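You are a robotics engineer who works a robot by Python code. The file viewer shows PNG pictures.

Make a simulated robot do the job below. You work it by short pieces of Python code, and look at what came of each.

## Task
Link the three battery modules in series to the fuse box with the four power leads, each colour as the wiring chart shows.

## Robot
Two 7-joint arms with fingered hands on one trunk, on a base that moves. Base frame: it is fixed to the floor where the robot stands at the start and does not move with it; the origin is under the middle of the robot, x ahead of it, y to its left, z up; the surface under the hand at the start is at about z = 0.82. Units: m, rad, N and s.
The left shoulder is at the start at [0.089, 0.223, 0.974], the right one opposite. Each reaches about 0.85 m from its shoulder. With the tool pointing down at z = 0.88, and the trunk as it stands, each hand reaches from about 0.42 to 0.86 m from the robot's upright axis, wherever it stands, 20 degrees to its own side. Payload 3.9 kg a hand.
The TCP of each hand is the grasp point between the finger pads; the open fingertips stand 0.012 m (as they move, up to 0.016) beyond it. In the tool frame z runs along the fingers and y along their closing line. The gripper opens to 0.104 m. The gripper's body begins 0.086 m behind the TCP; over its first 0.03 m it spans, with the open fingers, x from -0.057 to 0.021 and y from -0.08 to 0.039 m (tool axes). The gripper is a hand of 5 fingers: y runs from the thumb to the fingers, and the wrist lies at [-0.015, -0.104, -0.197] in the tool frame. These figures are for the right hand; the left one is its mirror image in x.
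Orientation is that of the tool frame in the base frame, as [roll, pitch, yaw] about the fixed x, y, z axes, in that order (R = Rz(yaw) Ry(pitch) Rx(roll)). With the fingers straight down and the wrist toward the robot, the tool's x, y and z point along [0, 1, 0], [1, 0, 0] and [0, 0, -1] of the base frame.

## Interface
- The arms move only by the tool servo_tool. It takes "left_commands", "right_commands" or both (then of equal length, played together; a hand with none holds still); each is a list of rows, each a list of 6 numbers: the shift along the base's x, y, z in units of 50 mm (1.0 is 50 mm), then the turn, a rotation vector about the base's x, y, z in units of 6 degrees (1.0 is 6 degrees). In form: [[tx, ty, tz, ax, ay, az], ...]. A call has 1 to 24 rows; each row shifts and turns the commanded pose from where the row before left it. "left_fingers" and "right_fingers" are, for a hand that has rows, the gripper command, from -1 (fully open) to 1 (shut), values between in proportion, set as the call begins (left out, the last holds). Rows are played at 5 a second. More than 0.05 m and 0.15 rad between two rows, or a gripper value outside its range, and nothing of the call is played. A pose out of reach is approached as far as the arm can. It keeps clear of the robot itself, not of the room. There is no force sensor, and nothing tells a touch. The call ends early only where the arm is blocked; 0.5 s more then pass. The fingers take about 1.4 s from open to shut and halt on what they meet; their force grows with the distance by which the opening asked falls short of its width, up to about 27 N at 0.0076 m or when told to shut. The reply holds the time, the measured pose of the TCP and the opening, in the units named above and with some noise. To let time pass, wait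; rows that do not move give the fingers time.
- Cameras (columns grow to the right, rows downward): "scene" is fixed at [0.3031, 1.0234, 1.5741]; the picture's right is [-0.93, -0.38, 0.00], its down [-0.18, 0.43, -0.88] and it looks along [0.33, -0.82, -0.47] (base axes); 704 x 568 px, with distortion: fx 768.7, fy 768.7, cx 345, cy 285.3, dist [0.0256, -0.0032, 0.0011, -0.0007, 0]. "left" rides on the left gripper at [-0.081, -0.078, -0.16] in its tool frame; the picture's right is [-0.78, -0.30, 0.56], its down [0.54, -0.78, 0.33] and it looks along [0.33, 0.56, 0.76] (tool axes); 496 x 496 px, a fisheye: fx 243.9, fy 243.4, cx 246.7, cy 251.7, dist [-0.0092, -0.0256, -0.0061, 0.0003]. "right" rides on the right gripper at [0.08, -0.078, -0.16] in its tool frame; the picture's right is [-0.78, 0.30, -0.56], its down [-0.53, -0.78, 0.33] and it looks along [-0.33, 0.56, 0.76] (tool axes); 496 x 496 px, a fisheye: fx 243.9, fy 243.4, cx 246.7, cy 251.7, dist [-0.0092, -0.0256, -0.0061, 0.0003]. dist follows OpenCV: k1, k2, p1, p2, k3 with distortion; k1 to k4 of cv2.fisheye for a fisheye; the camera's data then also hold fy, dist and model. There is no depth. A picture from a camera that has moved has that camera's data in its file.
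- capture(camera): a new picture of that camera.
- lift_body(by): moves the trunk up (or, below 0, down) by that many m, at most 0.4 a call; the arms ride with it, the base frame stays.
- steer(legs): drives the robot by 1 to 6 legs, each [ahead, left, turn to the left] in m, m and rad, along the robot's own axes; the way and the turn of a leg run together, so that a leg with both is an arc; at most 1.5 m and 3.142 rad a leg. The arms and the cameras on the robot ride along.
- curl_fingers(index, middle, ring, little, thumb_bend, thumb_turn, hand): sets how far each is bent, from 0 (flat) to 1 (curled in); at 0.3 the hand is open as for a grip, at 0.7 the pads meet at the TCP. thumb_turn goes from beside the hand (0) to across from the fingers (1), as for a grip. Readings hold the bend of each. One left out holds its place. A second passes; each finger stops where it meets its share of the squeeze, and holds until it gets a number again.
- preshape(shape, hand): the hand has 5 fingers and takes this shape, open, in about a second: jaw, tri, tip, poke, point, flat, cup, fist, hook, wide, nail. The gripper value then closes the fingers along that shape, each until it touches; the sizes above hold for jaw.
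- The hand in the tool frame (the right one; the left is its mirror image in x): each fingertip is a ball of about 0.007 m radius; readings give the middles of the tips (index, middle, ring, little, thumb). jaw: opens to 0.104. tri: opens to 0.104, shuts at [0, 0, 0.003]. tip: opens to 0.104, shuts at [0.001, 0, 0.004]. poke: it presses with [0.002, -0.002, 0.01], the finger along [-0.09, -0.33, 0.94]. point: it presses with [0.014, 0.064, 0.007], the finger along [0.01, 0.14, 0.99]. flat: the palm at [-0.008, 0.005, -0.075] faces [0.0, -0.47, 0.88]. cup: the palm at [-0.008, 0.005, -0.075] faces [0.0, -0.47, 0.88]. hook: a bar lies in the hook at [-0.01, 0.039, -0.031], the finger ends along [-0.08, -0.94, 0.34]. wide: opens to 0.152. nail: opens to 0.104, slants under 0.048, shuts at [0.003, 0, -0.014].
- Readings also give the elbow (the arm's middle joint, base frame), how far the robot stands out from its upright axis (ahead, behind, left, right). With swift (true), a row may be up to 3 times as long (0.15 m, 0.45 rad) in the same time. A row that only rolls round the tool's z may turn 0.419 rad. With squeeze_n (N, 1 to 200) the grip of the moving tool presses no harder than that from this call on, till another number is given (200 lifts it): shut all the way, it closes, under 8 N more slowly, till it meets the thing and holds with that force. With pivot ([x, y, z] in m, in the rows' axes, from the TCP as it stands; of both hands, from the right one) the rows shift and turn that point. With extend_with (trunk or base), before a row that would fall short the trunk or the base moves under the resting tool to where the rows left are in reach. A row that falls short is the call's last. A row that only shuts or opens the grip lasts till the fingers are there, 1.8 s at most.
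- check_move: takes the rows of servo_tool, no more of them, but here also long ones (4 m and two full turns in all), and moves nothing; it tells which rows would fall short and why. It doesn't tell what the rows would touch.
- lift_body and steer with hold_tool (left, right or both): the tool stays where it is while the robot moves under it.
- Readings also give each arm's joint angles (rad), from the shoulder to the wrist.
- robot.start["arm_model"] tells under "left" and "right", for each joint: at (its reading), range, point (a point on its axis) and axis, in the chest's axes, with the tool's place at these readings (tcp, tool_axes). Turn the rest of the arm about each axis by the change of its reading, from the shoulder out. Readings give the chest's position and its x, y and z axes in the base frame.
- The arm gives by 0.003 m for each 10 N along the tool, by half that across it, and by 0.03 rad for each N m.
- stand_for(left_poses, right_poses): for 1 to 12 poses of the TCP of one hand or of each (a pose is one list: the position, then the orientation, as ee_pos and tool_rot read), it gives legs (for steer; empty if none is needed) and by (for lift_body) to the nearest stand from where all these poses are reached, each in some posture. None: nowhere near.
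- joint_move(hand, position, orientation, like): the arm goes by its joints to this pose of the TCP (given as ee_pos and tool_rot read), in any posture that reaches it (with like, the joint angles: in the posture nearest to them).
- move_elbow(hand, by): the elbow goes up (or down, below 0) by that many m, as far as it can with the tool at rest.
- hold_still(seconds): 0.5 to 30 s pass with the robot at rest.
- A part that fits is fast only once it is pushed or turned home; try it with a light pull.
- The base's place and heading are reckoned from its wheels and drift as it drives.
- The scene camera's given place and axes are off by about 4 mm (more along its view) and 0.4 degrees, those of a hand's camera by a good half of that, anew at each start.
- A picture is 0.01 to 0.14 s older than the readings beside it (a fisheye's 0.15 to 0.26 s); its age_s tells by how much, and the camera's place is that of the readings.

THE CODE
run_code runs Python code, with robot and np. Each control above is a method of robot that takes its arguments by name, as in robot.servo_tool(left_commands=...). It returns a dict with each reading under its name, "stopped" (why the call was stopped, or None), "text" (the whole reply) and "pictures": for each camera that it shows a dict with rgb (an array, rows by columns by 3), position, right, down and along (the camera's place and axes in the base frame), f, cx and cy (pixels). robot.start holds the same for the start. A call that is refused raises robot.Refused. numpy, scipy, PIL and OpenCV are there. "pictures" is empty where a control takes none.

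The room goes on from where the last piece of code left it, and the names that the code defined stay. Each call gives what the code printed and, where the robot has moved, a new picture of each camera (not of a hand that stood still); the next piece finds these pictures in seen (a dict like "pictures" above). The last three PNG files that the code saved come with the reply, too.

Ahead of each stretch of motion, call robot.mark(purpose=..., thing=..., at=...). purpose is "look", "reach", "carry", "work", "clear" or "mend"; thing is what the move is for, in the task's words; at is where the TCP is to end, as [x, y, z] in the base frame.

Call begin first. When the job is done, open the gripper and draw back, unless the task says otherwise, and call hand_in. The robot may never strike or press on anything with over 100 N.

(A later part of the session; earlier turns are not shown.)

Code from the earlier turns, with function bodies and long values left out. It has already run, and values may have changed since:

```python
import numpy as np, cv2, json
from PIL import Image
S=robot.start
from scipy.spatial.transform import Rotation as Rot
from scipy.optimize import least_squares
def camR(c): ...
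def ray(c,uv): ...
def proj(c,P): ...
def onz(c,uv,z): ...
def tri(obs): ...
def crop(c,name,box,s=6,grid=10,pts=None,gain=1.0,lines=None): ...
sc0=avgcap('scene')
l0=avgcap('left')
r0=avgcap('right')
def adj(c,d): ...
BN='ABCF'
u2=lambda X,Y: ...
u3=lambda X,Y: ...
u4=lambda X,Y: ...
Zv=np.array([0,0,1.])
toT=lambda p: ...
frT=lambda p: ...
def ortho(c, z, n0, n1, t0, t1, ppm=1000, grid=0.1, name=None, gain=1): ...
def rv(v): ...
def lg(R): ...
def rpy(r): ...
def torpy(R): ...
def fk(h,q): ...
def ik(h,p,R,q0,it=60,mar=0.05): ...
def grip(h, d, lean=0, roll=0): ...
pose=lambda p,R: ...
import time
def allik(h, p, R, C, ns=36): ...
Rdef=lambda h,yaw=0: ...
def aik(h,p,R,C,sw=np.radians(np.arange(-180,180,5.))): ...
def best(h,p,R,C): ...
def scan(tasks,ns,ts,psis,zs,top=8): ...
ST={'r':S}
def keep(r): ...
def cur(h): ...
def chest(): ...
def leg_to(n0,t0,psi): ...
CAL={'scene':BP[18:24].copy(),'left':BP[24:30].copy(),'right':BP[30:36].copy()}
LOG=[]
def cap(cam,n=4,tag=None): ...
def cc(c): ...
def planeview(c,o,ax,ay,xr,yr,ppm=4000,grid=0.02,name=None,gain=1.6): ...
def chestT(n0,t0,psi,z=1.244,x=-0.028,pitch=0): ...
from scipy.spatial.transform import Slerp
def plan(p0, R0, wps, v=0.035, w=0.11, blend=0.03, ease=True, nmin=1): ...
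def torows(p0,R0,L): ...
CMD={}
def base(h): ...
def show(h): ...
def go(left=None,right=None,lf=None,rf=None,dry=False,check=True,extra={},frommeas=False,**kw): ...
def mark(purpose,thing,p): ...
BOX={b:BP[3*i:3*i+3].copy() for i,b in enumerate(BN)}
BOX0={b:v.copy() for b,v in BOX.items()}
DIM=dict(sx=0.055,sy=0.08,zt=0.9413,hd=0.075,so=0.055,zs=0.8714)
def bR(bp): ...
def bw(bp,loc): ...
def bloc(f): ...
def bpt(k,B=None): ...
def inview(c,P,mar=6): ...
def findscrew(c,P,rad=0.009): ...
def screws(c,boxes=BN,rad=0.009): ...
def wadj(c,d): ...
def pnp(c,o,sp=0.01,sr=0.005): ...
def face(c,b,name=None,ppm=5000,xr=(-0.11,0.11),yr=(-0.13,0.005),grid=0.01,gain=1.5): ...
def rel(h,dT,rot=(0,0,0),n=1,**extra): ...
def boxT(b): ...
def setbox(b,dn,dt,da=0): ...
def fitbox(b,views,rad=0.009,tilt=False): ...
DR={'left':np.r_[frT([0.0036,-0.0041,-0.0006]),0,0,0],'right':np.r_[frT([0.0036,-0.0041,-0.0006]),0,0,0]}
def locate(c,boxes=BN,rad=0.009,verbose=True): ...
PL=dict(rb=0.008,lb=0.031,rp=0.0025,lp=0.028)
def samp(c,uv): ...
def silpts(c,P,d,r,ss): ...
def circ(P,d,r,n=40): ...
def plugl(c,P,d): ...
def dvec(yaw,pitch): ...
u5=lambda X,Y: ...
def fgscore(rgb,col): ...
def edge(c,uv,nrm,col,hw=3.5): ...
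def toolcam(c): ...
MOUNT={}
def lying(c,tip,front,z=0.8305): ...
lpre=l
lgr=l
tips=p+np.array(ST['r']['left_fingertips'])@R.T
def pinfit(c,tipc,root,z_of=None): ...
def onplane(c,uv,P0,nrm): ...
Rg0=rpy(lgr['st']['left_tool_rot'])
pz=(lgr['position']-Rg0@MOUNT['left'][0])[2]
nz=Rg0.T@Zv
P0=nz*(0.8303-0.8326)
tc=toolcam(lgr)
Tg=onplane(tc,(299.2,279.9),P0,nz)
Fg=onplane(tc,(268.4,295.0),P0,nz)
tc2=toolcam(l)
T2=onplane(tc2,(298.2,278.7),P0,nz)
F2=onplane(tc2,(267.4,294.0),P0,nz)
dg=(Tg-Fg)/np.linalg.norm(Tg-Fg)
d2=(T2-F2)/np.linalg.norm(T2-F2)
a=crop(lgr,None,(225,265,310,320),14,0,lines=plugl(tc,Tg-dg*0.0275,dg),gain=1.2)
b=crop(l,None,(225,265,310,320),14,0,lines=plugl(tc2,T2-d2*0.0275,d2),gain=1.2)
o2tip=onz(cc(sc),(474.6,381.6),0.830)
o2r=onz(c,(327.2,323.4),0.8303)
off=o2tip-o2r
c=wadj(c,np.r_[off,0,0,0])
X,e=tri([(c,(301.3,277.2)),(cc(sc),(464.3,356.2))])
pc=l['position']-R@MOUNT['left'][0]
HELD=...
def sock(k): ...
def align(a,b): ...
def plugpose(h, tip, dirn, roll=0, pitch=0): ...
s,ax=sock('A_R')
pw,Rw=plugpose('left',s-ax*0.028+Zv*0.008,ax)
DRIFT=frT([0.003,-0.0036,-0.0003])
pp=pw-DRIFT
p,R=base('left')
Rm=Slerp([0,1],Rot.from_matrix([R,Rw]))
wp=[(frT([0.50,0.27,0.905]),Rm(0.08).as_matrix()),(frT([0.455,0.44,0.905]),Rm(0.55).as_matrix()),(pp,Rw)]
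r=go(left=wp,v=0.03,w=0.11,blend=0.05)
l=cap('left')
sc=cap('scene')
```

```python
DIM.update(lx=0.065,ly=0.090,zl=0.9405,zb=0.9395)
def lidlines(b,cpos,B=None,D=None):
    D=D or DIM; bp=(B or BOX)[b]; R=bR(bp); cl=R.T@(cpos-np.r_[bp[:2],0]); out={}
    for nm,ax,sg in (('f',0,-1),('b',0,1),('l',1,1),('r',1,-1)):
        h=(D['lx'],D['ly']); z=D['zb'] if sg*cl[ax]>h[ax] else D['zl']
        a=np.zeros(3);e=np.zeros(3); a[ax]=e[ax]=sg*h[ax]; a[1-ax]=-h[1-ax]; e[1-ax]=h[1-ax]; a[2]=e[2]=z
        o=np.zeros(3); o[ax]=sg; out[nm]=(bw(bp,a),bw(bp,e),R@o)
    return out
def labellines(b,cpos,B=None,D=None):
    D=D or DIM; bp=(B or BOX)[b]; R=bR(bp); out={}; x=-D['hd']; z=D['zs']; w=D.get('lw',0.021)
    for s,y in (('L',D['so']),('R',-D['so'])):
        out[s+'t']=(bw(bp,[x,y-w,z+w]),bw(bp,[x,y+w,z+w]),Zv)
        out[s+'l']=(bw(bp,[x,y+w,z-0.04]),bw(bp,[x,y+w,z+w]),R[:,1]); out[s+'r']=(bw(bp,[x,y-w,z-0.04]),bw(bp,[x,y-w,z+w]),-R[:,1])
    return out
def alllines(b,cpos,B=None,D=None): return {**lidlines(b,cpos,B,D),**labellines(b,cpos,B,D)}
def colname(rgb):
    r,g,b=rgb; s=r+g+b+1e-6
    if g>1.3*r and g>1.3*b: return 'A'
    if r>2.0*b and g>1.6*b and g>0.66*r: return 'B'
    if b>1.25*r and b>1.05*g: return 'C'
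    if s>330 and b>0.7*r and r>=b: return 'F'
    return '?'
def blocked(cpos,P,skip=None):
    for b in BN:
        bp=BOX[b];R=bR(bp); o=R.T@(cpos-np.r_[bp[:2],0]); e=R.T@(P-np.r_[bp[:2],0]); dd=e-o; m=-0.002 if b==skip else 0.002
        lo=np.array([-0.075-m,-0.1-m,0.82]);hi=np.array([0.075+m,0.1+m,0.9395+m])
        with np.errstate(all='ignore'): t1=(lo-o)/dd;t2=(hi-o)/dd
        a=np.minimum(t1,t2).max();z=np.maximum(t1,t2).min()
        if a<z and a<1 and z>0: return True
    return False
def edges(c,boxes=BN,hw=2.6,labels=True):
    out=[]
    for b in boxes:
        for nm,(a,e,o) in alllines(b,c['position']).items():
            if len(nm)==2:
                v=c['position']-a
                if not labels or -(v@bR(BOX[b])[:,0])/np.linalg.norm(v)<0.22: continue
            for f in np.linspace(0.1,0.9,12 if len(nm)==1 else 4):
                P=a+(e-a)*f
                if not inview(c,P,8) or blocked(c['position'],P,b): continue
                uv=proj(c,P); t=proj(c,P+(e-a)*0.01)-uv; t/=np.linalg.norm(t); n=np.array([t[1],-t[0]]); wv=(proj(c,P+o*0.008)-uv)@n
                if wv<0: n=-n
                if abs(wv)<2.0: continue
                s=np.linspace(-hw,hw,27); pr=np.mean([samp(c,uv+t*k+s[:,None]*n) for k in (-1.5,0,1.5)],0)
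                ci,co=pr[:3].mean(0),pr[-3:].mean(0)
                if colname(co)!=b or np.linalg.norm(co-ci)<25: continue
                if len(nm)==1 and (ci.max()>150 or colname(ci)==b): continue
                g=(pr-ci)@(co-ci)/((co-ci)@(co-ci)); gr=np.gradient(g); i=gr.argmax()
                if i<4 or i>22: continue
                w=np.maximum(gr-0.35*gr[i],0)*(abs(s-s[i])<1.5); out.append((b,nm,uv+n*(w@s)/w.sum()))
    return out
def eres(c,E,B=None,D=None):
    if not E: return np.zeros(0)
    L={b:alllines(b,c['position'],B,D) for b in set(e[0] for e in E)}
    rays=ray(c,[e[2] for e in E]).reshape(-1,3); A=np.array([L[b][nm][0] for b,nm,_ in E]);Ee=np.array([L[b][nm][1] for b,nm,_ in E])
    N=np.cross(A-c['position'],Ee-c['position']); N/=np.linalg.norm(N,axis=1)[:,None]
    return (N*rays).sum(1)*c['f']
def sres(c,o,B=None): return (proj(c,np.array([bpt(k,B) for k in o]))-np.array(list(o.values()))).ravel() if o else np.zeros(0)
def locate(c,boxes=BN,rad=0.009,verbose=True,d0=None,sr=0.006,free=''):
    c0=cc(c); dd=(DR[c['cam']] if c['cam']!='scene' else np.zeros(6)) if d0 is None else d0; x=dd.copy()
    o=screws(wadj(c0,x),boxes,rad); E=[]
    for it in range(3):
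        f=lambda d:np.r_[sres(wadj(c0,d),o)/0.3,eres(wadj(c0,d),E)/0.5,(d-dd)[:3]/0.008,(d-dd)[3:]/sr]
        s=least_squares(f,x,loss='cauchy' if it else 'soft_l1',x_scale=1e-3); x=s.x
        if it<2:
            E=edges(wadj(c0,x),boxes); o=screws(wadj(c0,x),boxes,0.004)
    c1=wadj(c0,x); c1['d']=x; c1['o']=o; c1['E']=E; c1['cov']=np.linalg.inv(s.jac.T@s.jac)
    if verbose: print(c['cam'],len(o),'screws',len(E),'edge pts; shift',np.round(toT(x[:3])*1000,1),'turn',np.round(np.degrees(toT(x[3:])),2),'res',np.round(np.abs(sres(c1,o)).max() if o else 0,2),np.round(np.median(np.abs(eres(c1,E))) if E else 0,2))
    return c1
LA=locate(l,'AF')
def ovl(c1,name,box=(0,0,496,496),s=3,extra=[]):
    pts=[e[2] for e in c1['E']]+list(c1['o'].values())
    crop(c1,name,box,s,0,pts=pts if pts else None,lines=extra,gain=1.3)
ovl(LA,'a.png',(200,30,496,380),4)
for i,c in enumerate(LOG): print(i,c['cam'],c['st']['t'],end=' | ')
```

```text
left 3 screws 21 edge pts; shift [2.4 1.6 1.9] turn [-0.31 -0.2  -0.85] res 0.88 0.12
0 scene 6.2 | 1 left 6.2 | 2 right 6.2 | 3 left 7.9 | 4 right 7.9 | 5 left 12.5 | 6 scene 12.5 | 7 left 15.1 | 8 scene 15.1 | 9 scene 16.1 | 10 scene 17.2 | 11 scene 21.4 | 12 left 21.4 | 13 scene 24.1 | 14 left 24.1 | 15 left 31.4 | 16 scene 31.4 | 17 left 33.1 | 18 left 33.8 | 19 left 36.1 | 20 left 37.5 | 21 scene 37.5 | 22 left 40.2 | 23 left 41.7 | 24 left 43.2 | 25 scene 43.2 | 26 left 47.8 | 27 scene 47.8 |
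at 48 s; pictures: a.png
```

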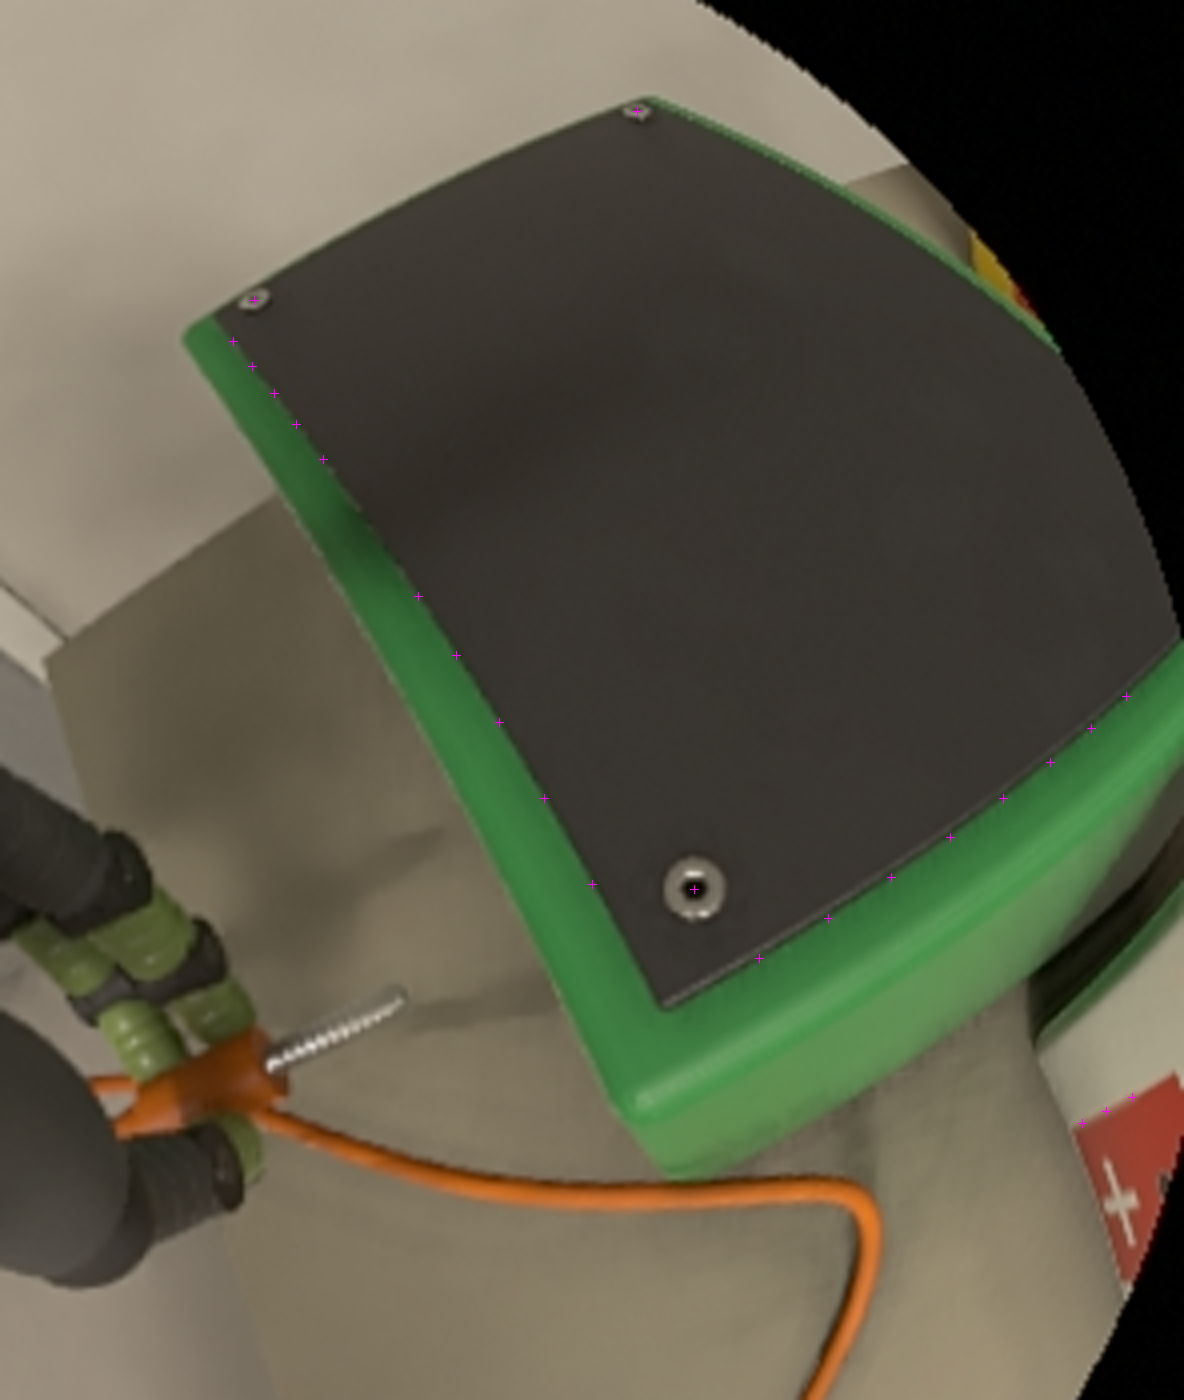

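```python
for c,nm in ((sc0,'scene'),(l0,'left'),(r0,'right')): c['cam']=nm; c['st']=S
BOXM={b:v.copy() for b,v in BOX.items()}
IM=[]
def addim(c,stand,state,d0=None,boxes=BN):
    global BOX
    sv=BOX; BOX={b:(BOX0[b] if state==0 else BOXM[b]) for b in BN}
    c1=locate(c,boxes,d0=d0); BOX=sv
    if len(c1['o'])+len(c1['E'])>5: IM.append(dict(c=c,stand=stand,state=state,o=c1['o'],E=c1['E'],x=c1['d']))
addim(sc0,0,0); addim(l0,0,0,np.zeros(6)); addim(r0,0,0,np.zeros(6))
for i,stt in ((3,0),(5,0),(14,1),(13,1),(21,1),(15,1),(20,1),(22,1),(24,1),(26,1),(4,0)): addim(LOG[i],2,stt)
keys=['sx','sy','zt','hd','so','zs','lx','ly','zl','zb','lw']; DIM['lw']=0.021
sig=np.array([2e-4,2e-4,3e-3,5e-4,2e-4,3e-3,1e-3,1e-3,3e-3,3e-3,5e-4]); d00=np.array([DIM[k] for k in keys])
hand=[m for m in IM if m['c']['cam']!='scene']
def drift(c,dr):
    R=rv(Zv*dr[2]); c=dict(c); o=frT([0.16,0.1,0]); c['position']=o+R@(c['position']-o)+np.r_[dr[:2],0]; c['right'],c['down'],c['along']=(R@camR(c)).T; return c
def unpack(x):
    D=dict(zip(keys,x[:11])); B0={b:x[11+3*i:14+3*i] for i,b in enumerate(BN)}; B1=dict(B0); B1['A']=x[23:26]
    cal={'scene':x[26:32],'left':x[32:38],'right':x[38:44]}; return D,(B0,B1),cal,x[44:47],x[47:].reshape(-1,6)
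def bares(x):
    global DIM
    D,B,cal,dr,nz=unpack(x); sv=DIM; DIM=D; r=[]; j=0
    for m in IM:
        c=adj(m['c'],cal[m['c']['cam']])
        if c['cam']!='scene':
            if m['stand']: c=drift(c,dr)
            c=wadj(c,nz[j]); j+=1
        r+=[sres(c,m['o'],B[m['state']])/0.25,eres(c,m['E'],B[m['state']],D)/0.5]
    DIM=sv
    r+=[(x[:11]-d00)/sig,cal['scene']/np.r_[.003,.003,.005,[.005]*3],cal['left']/np.r_[[.0018]*3,[.003]*3],cal['right']/np.r_[[.0018]*3,[.003]*3],(nz/np.r_[[.001]*3,[.0025]*3]).ravel(),dr/0.02]
    return np.concatenate(r)
x0=np.r_[d00,np.concatenate([BOX0[b] for b in BN]),BOXM['A'],CAL['scene'],CAL['left'],CAL['right'],frT([0.002,-0.001,0])[:2],-0.005,np.zeros(6*len(hand))]
t0=time.time(); s=least_squares(bares,x0,loss='soft_l1',x_scale=1e-3,max_nfev=15); print(time.time()-t0,s.cost,len(s.fun))
D,B,cal,dr,nz=unpack(s.x); print({k:round(v,5) for k,v in D.items()}); print(cal,toT(np.r_[dr[:2],0]),np.degrees(dr[2])); print(np.c_[toT(nz[:,:3])*1000,np.degrees(toT(nz[:,3:]))].round(2))
for b in BN: print(b,toT(np.r_[B[0][b][:2],0]),np.degrees(B[0][b][2]))
print(toT(np.r_[B[1]['A'][:2],0]),np.degrees(B[1]['A'][2]))
```

```text
scene 16 screws 182 edge pts; shift [-0.3  0.3  2.8] turn [-0.02  0.02  0.  ] res 1.66 0.12
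left 8 screws 58 edge pts; shift [0.7 0.4 1.6] turn [-0.04  0.11 -0.03] res 0.54 0.21
right 8 screws 14 edge pts; shift [ 1.2  1.8 -0.4] turn [-0.04  0.02 -0.  ] res 1.05 0.07
left 3 screws 34 edge pts; shift [ 2.1 -1.8 -0.8] turn [-0.11  0.04 -0.2 ] res 0.21 0.05
left 12 screws 145 edge pts; shift [ 4.7 -4.8  1.5] turn [-0.06  0.31 -0.24] res 1.35 0.16
left 10 screws 116 edge pts; shift [ 4.2 -4.5  1.5] turn [-0.22 -0.23 -0.26] res 1.98 0.16
scene 10 screws 119 edge pts; shift [1.2 1.  3.7] turn [-0.02  0.1  -0.05] res 1.69 0.11
scene 14 screws 168 edge pts; shift [0.7 1.2 2.8] turn [-0.06  0.06 -0.04] res 1.74 0.13
left 2 screws 38 edge pts; shift [ 2.2 -3.9  8.7] turn [-1.03  1.02  0.  ] res 1.26 0.1
left 3 screws 44 edge pts; shift [ 2.8 -4.4  9. ] turn [-0.91  1.07  0.1 ] res 1.87 0.19
left 0 screws 22 edge pts; shift [-3.1 -3.1  0.7] turn [-1.16 -0.5   0.06] res 0 0.11
left 1 screws 36 edge pts; shift [-0.9 -4.3  4.2] turn [-0.74  0.54  0.02] res 0.74 0.08
left 3 screws 21 edge pts; shift [2.4 1.6 1.9] turn [-0.31 -0.2  -0.85] res 0.88 0.12
right 1 screws 0 edge pts; shift [ 2.8 -5.1 -3.2] turn [-0.05  0.05 -0.  ] res 0.01 0
97.7387626171112 161.06738888463684 1269
{'sx': np.float64(0.05494), 'sy': np.float64(0.07999), 'zt': np.float64(0.94166), 'hd': np.float64(0.07467), 'so': np.float64(0.05507), 'zs': np.float64(0.87163), 'lx': np.float64(0.06486), 'ly': np.float64(0.08978), 'zl': np.float64(0.93917), 'zb': np.float64(0.93727), 'lw': np.float64(0.02103)}
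{'scene': array([ 0.0005, -0.0002, -0.0005, -0.003 ,  0.0028,  0.0056]), 'left': array([ 0.0005, -0.0017, -0.0003, -0.0014,  0.0036, -0.0034]), 'right': array([ 0.0013, -0.0015,  0.0005,  0.0004,  0.0028,  0.0009])} [0.0014 0.0004 0.    ] -0.31892067799008966
[[-0.46 -0.05 -0.49  0.16  0.06  0.05]
 [ 0.52  0.09  0.18 -0.01 -0.09 -0.05]
 [ 0.29  0.27 -0.44  0.05  0.02 -0.04]
 [-0.11 -0.04  0.2   0.07  0.01 -0.02]
 [ 0.62  0.12  0.16 -0.06 -0.26 -0.05]
 [ 0.66 -0.88  0.22 -0.12  0.15  0.03]
 [ 0.12 -0.52  0.42 -0.14  0.12  0.04]
 [-0.94  0.23  0.34 -0.02 -0.04  0.13]
 [-0.35  0.05 -2.36 -0.08  0.11  0.07]
 [-0.24  0.53  0.65 -0.09  0.   -0.35]]
A [0.6386 0.5943 0.    ] -22.664980698055324
B [0.8879 0.5822 0.    ] -22.27553468160234
C [0.8674 0.316  0.    ] -22.561129664970125
F [0.684  0.3804 0.    ] -22.628084300951798
[0.5968 0.594  0.    ] -24.507184645936444
at 48 s; pictures: none, as the robot has not moved
```

```python
DIM.update({k:float(v) for k,v in D.items()}); DIM.update(hd=0.0748,sx=0.055,sy=0.08,so=0.055)
BOX0={b:B[0][b].copy() for b in BN}; BOX={b:B[1][b].copy() for b in BN}; CAL={k:v.copy() for k,v in cal.items()}; DRF=dr.copy()
ZT=0.8216; ZP=ZT+0.0078
def wc(c): return drift(cc(c),DRF) if c['cam']!='scene' else cc(c)
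def w2r(p,R):
    Q=rv(Zv*DRF[2]); o=frT([0.16,0.1,0]); return o+Q.T@(p-o-np.r_[DRF[:2],0]),Q.T@R
def r2w(p,R):
    Q=rv(Zv*DRF[2]); o=frT([0.16,0.1,0]); return o+Q@(p-o)+np.r_[DRF[:2],0],Q@R
def locate(c,boxes=BN,rad=0.009,verbose=True,sr=0.003,sp=0.003):
    c0=wc(c); x=np.zeros(6); o=screws(c0,boxes,rad); E=[]
    for it in range(3):
        f=lambda d:np.r_[sres(wadj(c0,d),o)/0.25,eres(wadj(c0,d),E)/0.5,d[:3]/sp,d[3:]/sr]
        s=least_squares(f,x,loss='soft_l1',x_scale=1e-3); x=s.x
        if it<2: E=edges(wadj(c0,x),boxes); o=screws(wadj(c0,x),boxes,0.004)
    c1=wadj(c0,x); c1['d']=x; c1['o']=o; c1['E']=E; c1['cov']=np.linalg.inv(s.jac.T@s.jac)
    if verbose: print(c['cam'],len(o),'screws',len(E),'edge pts; shift',np.round(toT(x[:3])*1000,1),'turn',np.round(np.degrees(toT(x[3:])),2),'res',np.round(np.abs(sres(c1,o)).max() if o else 0,2),np.round(np.median(np.abs(eres(c1,E))) if E else 0,2))
    return c1
def handof(c1):
    tc=toolcam(c1); R=camR(c1)@camR(tc).T; return c1['position']-R@tc['position'],R
def plane_at_grip(c,h):
    R=rpy(c['st'][h+'_tool_rot']); z=0.5*((c['position']-R@MOUNT[h][0])[2]+c['st'][h+'_ee_pos'][2]); nz=R.T@Zv; return nz*(ZP-z),nz
def held(h,c,tipuv,rootuv,plane):
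    tc=toolcam(c); T=onplane(tc,tipuv,*plane); F=onplane(tc,rootuv,*plane); dd=(T-F)/np.linalg.norm(T-F)
    HELD[h]=dict(F=T-dd*PL['lp'],d=dd); print('held: front',HELD[h]['F'],'end',T,'len',np.linalg.norm(T-F).round(4)); return HELD[h]
def plugl(c,P,d):
    L=[proj(c,x) for x in silpts(c,P,d,PL['rb'],np.array([0,-PL['lb']]))]
    L+=[proj(c,x) for x in silpts(c,P,d,PL['rp'],np.array([0,PL['lp']-0.001]))]
    L+=[proj(c,circ(P,d,PL['rb'])),proj(c,circ(P-d*PL['lb'],d,PL['rb'])),proj(c,circ(P+d*PL['lp'],d,0.002))]
    return L
def showheld(h,c,name=None,s=14,gain=1.3,lines=True):
    box=(225,262,315,322) if h=='left' else (178,262,268,322); H=HELD[h]
    return crop(c,name,box,s,10,lines=plugl(toolcam(c),H['F'],H['d']) if lines else None,gain=gain)
PLN={'left':plane_at_grip(lgr,'left')}
held('left',LOG[24],(299.9,278.3),(267.6,294.4),PLN['left'])
Image.fromarray(np.vstack([showheld('left',LOG[24]),showheld('left',l)])).save('a.png')
def pinerr(h,c1,k):
    p,R=handof(c1); H=HELD[h]; T=p+R@(H['F']+H['d']*PL['lp']); dd=R@H['d']; s,ax=sock(k); Rb=bR(BOX[k[0]]); e=Rb.T@(T-s); da=Rb.T@dd
    print('pin end vs socket (in, left, up) mm',np.round(e*1000,1),'yaw %.1f pitch up %.1f'%(np.degrees(np.arctan2(da[1],da[0])),np.degrees(np.arcsin(da[2])))); return e,da
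LA=locate(l,'A'); pinerr('left',LA,'A_R'); pinerr('left',wc(l),'A_R')
p,R=cur('left'); print(proj(toolcam(lpre),np.array([[-0.009,0.022,0.004],[0.0087,0.022,0.004],[0,-0.0225,0.003]])))
```

```text
held: front [-0.0136 -0.004   0.0037] end [-0.0435 -0.0057  0.0049] len 0.0287
left 3 screws 0 edge pts; shift [-0.3  0.5  0.1] turn [ 0.   -0.07 -0.36] res 0.13 0
pin end vs socket (in, left, up) mm [-28.9   6.9   8. ] yaw -0.7 pitch up 0.4
pin end vs socket (in, left, up) mm [-29.2   6.2   7.9] yaw -0.3 pitch up 0.3
[[251.6655 271.0959]
 [235.6239 281.2872]
 [259.3218 323.4627]]
at 48 s; pictures: a.png
```

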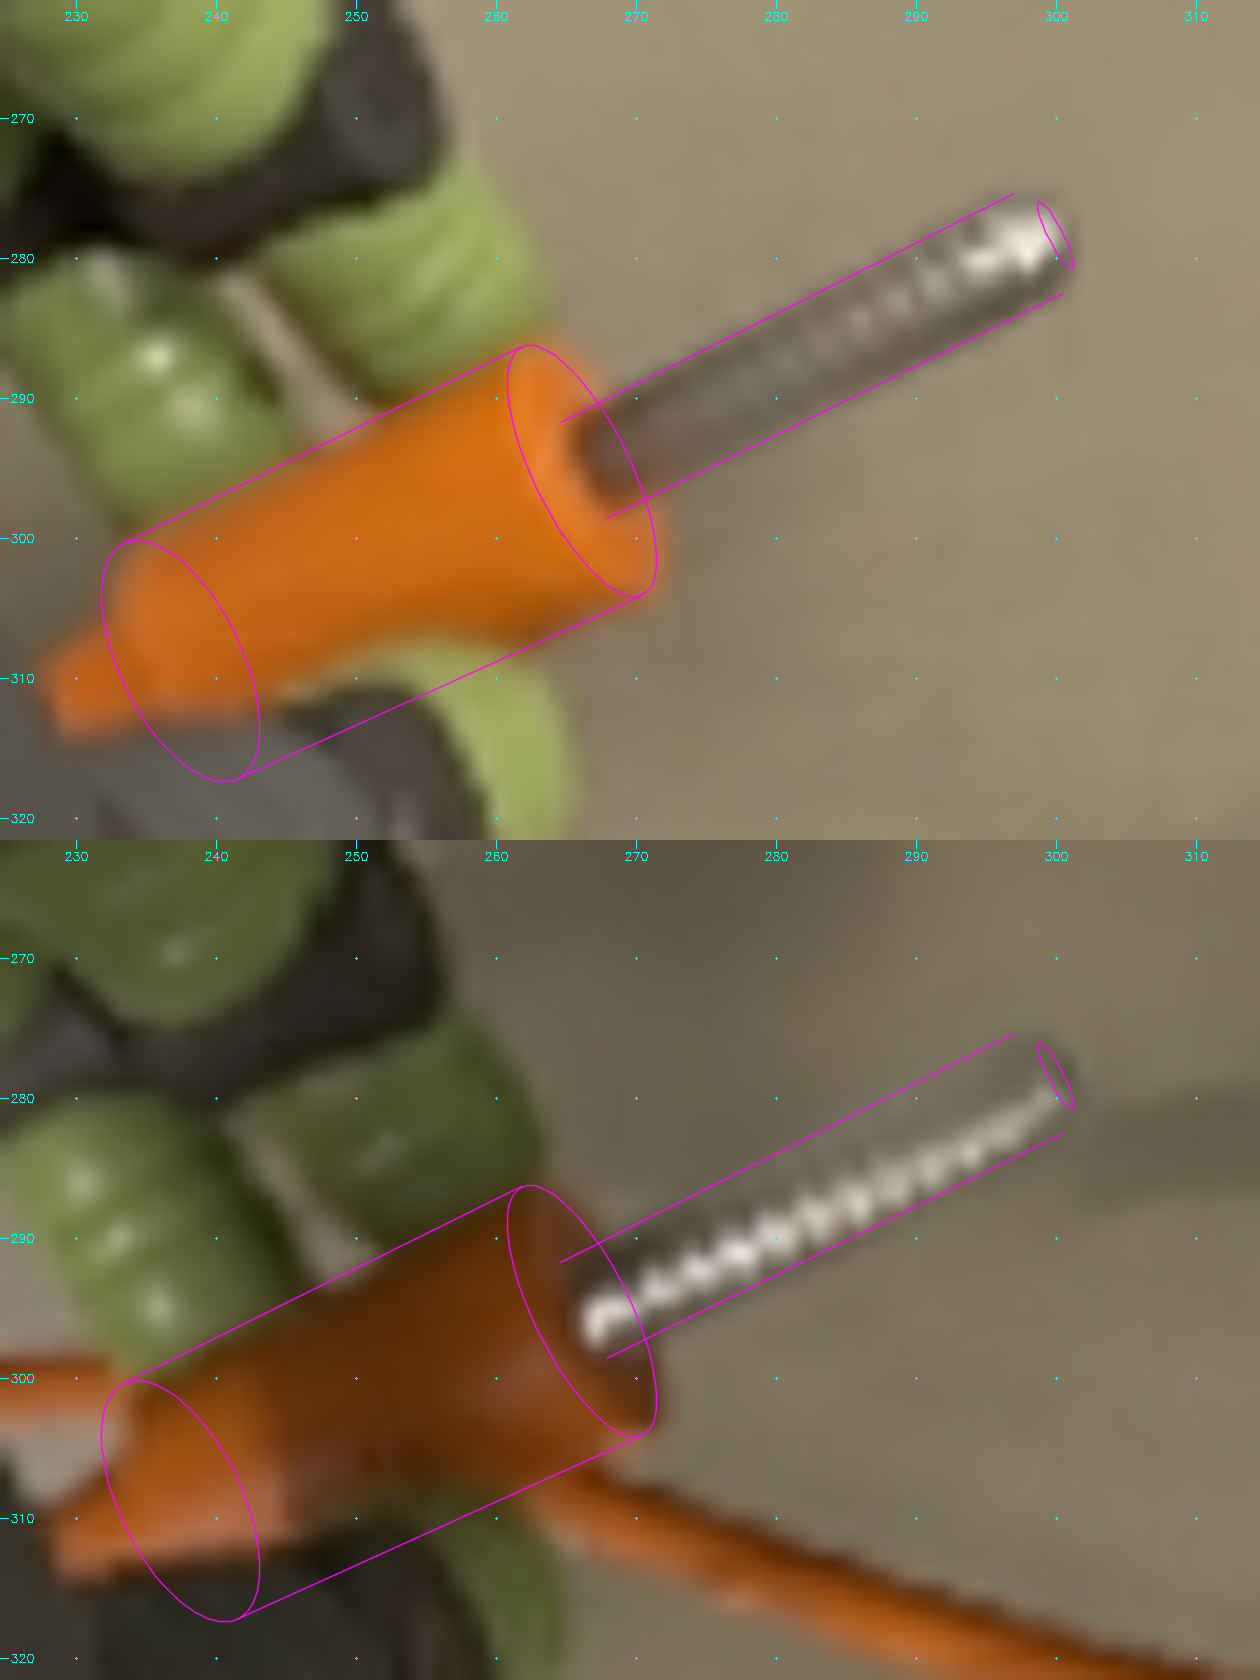

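```python
PL['lp']=0.029; held('left',LOG[24],(299.9,278.3),(267.6,294.4),PLN['left'])
def blocked(cpos,P,skip=None):
    for b in BN:
        bp=BOX[b];R=bR(bp); o=R.T@(cpos-np.r_[bp[:2],0]); e=R.T@(P-np.r_[bp[:2],0]); dd=e-o; m=-0.002 if b==skip else 0.002
        lo=np.array([-0.075-m,-0.1-m,0.82]);hi=np.array([0.075+m,0.1+m,0.938+m])
        with np.errstate(all='ignore'): t1=(lo-o)/dd;t2=(hi-o)/dd
        a=np.minimum(t1,t2).max();z=np.maximum(t1,t2).min()
        if a<z and a<1 and z>0: return True
    return False
def aim(h,c1,k,depth,off=(0,0),rot=True,pitch=0):
    p,R=handof(c1); H=HELD[h]; s,ax=sock(k); Rb=bR(BOX[k[0]]); tl=H['F']+H['d']*PL['lp']
    want=ax*np.cos(np.radians(pitch))-Zv*np.sin(np.radians(pitch))
    Q=align(R@H['d'],want) if rot else np.eye(3); R2=Q@R; p2=s+Rb@np.array([depth,off[0],off[1]])-R2@tl
    pc,Rc=CMD[h]; return pc+rv(-Zv*DRF[2])@(p2-p),Q@Rc
LA=locate(l,'A'); pinerr('left',LA,'A_R')
p2,R2=aim('left',LA,'A_R',-0.005); ax=sock('A_R')[1]
mark('carry','orange lead',p2)
go(left=[(p2-ax*0.008,R2),(p2,R2)],v=0.01,blend=0.004)
l=cap('left'); LA=locate(l,'A'); pinerr('left',LA,'A_R'); pinerr('left',wc(l),'A_R'); showheld('left',l,'a.png')
sc=cap('scene'); crop(sc,'b.png',(240,400,360,530),8,0,gain=1.4)
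```

```text
held: front [-0.0146 -0.004   0.0038] end [-0.0435 -0.0057  0.0049] len 0.0287
left 3 screws 18 edge pts; shift [-0.4  0.5  0.3] turn [-0.02 -0.05 -0.36] res 0.34 0.09
pin end vs socket (in, left, up) mm [-29.    6.8   8.2] yaw -0.7 pitch up 0.3
t=49.3 left T=[0.468  0.5463 0.8752] w=0.009 q=[0.834, 1.332, -1.368, 2.098, 0.717, -1.705, 2.494] elb=[0.2463 0.6368 1.1834] err_mm=[1.1 0.4 1. ] err_deg=[ 0.01 -0.13  0.19]
left 2 screws 24 edge pts; shift [-0.2  1.2  0.4] turn [-0.07  0.    0.11] res 0.39 0.16
pin end vs socket (in, left, up) mm [-6.   0.5  0.3] yaw 0.3 pitch up -0.3
pin end vs socket (in, left, up) mm [-5.6 -0.4  0. ] yaw 0.2 pitch up -0.3
at 49 s; pictures: scene, left, a.png, b.png
```

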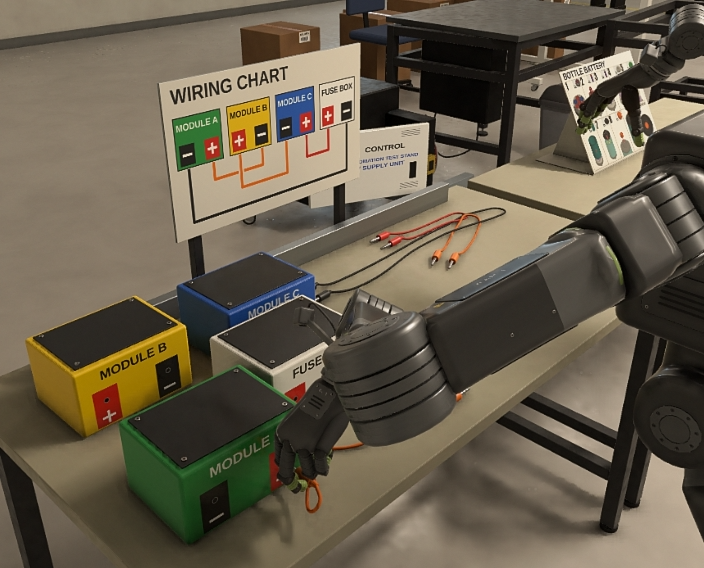

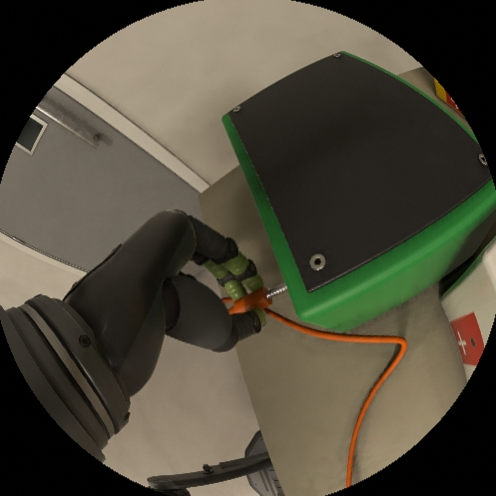

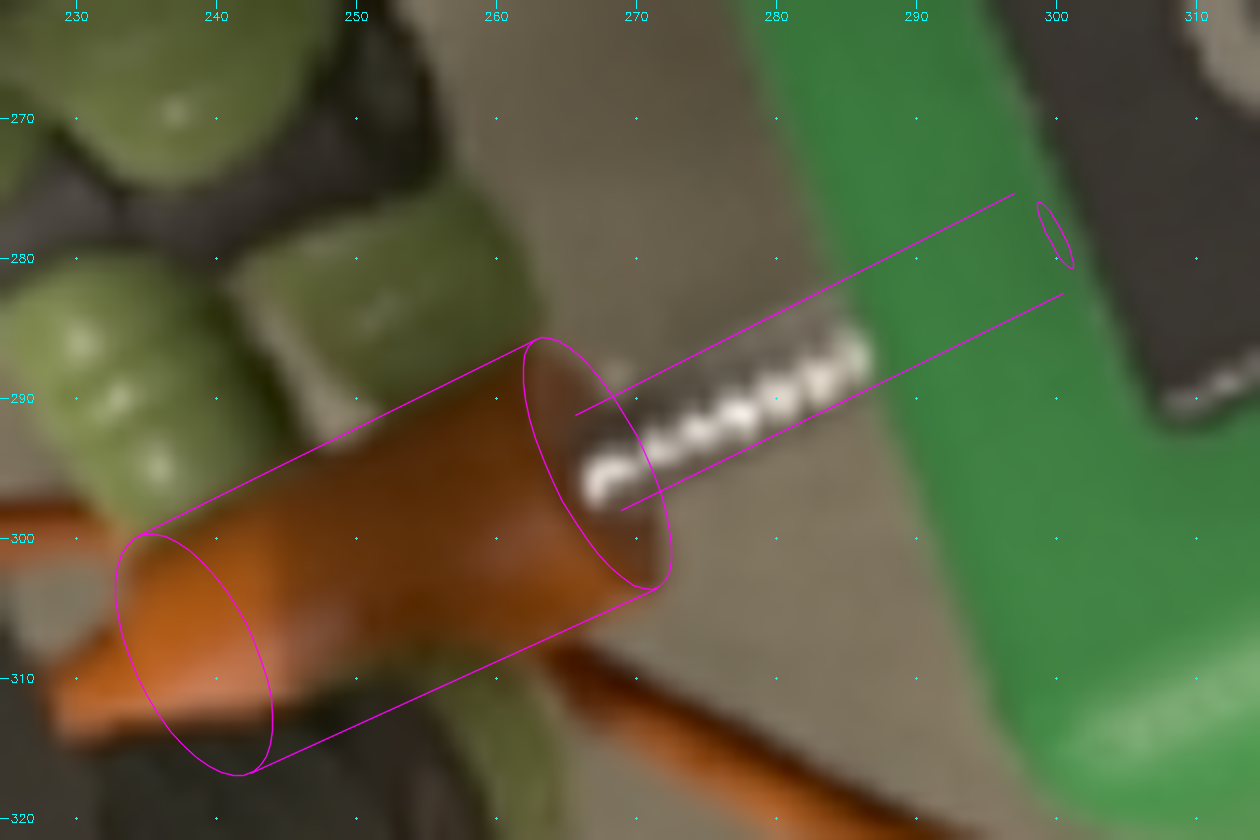

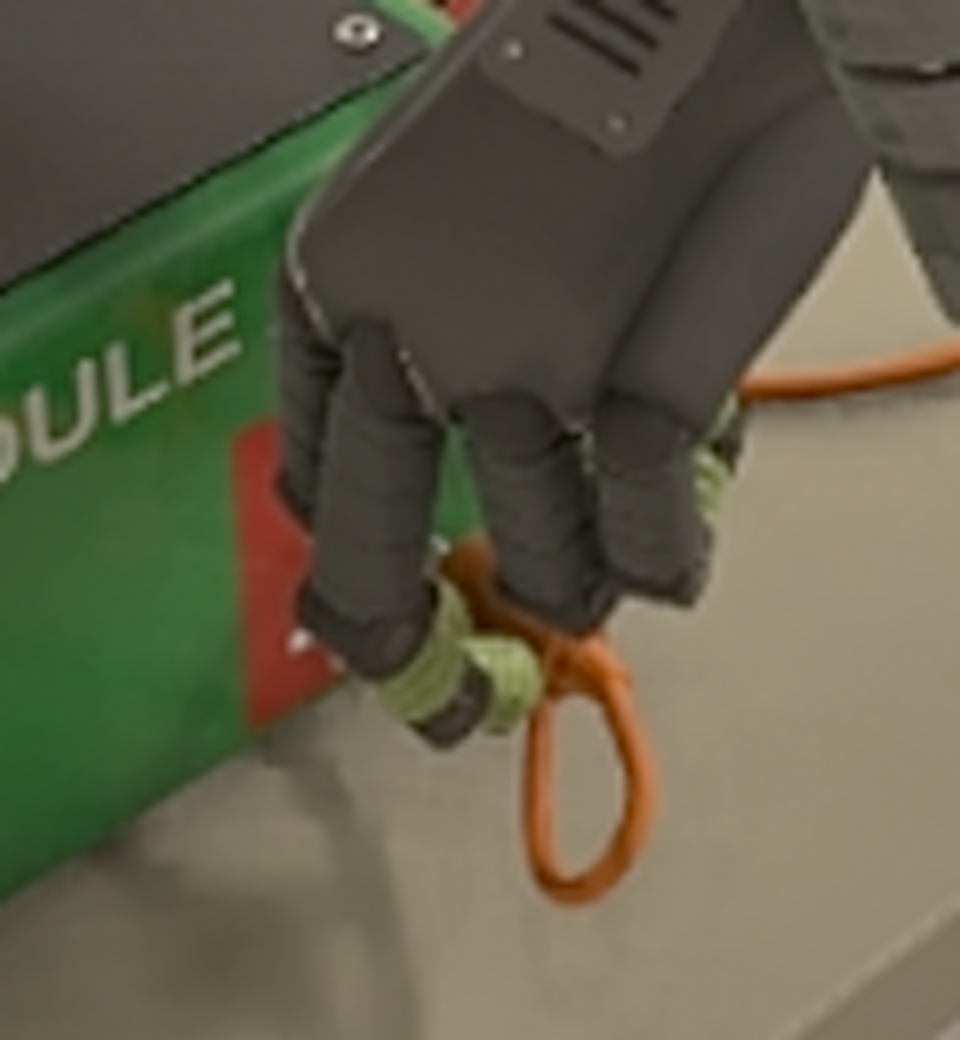

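```python
p2,R2=aim('left',LA,'A_R',0.005,rot=False)
mark('work','orange lead',p2)
lprev=l
r=go(left=[(p2,R2)],v=0.003,ease=False)
print(r['left_fingertips'])
l=cap('left'); LA=locate(l,'A'); pinerr('left',LA,'A_R'); showheld('left',l,'a.png',gain=1.6)
sc=cap('scene'); crop(sc,'b.png',(240,400,360,530),8,0,gain=1.4,lines=plugl(cc(sc),*(lambda p,R:(p+R@HELD['left']['F'],R@HELD['left']['d']))(*handof(LA))))
```

```text
t=50.5 left T=[0.4789 0.5453 0.8747] w=0.0084 q=[0.845, 1.306, -1.358, 2.063, 0.721, -1.709, 2.473] elb=[0.2514 0.6325 1.1808] err_mm=[1.1 0.2 0.7] err_deg=[-0.04 -0.19  0.36]
[[-0.0092, 0.0086, 0.0041], [0.0089, 0.0101, 0.0034], [0.0251, -0.0039, -0.0656], [0.0364, -0.0054, -0.0709], [-0.0001, -0.0163, 0.0032]]
left 2 screws 26 edge pts; shift [-0.9  0.9  0.2] turn [ 0.03 -0.06  0.17] res 0.69 0.14
pin end vs socket (in, left, up) mm [ 4.9  0.6 -0.5] yaw 0.3 pitch up -0.1
at 50 s; pictures: scene, left, a.png, b.png
```

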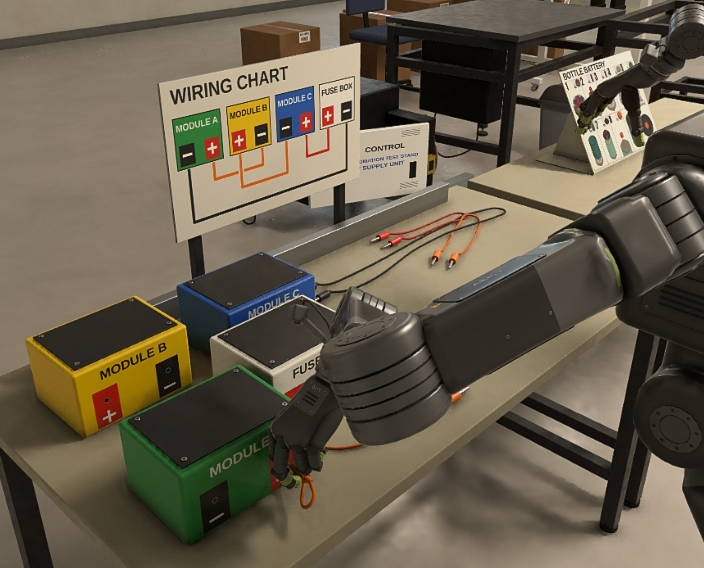

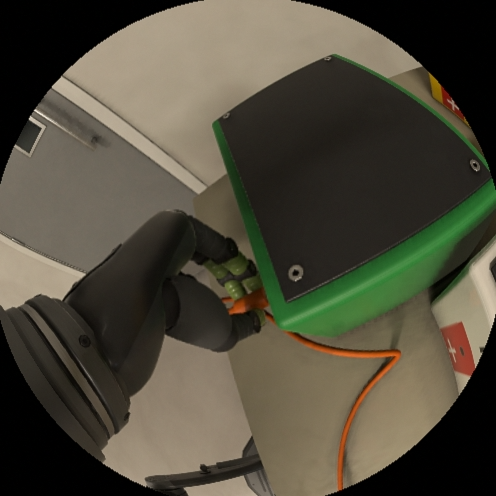

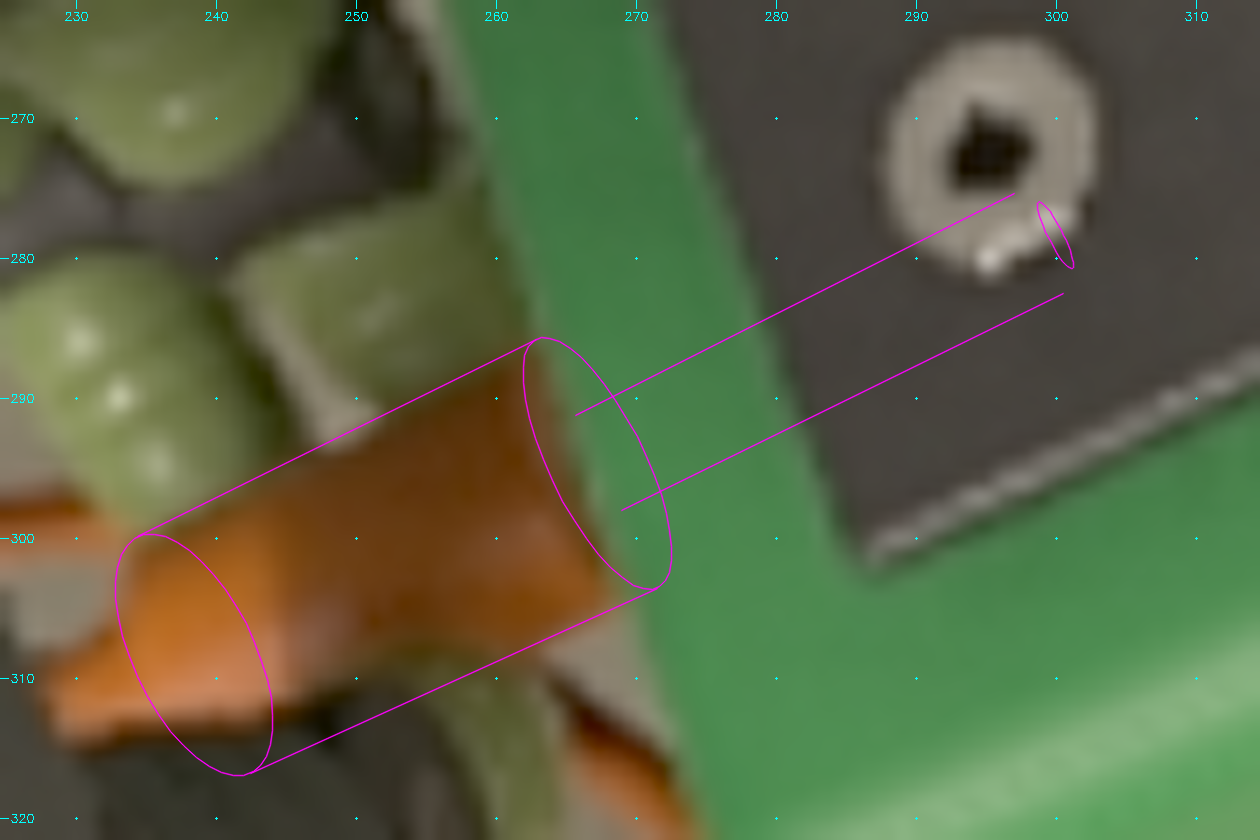

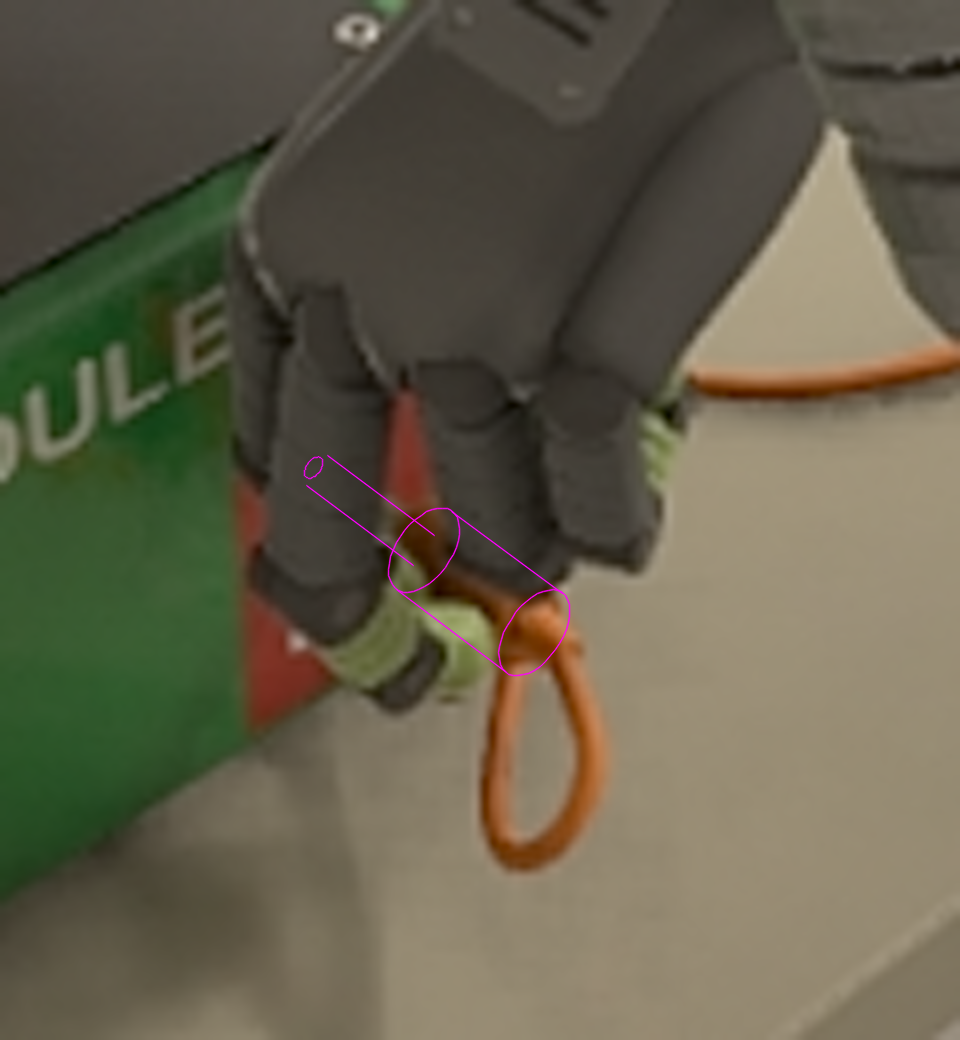

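```python
p2,R2=aim('left',LA,'A_R',0.018,rot=False,off=(0.0003,-0.0002))
mark('work','orange lead',p2)
r=go(left=[(p2,R2)],v=0.004,ease=False)
print(r['left_fingertips'])
def look(h,k,scbox=(240,400,360,530),boxes=None):
    global l,sc,LA
    l=cap(h); LA=locate(l,boxes or k[0]); e=pinerr(h,LA,k); H=HELD[h]; p,R=handof(LA)
    box=(190,255,300,335) if h=='left' else (193,255,303,335)
    crop(l,'a.png',box,10,10,lines=plugl(toolcam(l),H['F'],H['d']),gain=1.6)
    sc=cap('scene'); u=proj(cc(sc),sock(k)[0]); bx=(u[0]-40,u[1]-45,u[0]+60,u[1]+50)
    Image.fromarray(np.hstack([crop(sc,None,bx,8,0,gain=1.5),crop(sc,None,bx,8,0,gain=1.5,lines=plugl(cc(sc),p+R@H['F'],R@H['d']))])).save('b.png'); return e
look('left','A_R')
```

```text
t=51.5 left T=[0.4891 0.5456 0.8746] w=0.0081 q=[0.855, 1.278, -1.349, 2.028, 0.728, -1.721, 2.454] elb=[0.2605 0.6327 1.1764] err_mm=[-1.8  1.1  0.3] err_deg=[-0.11  0.15  0.47]
[[-0.0077, 0.0092, 0.0037], [0.0089, 0.0101, 0.0034], [0.0251, -0.0039, -0.0656], [0.0364, -0.0054, -0.0709], [0.0006, -0.0166, 0.0034]]
left 2 screws 28 edge pts; shift [-2.   2.8  1.4] turn [ 0.07 -0.12  0.1 ] res 0.63 0.21
pin end vs socket (in, left, up) mm [14.1  1.3  0.3] yaw 0.4 pitch up -0.3
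at 52 s; pictures: scene, left, a.png, b.png
```

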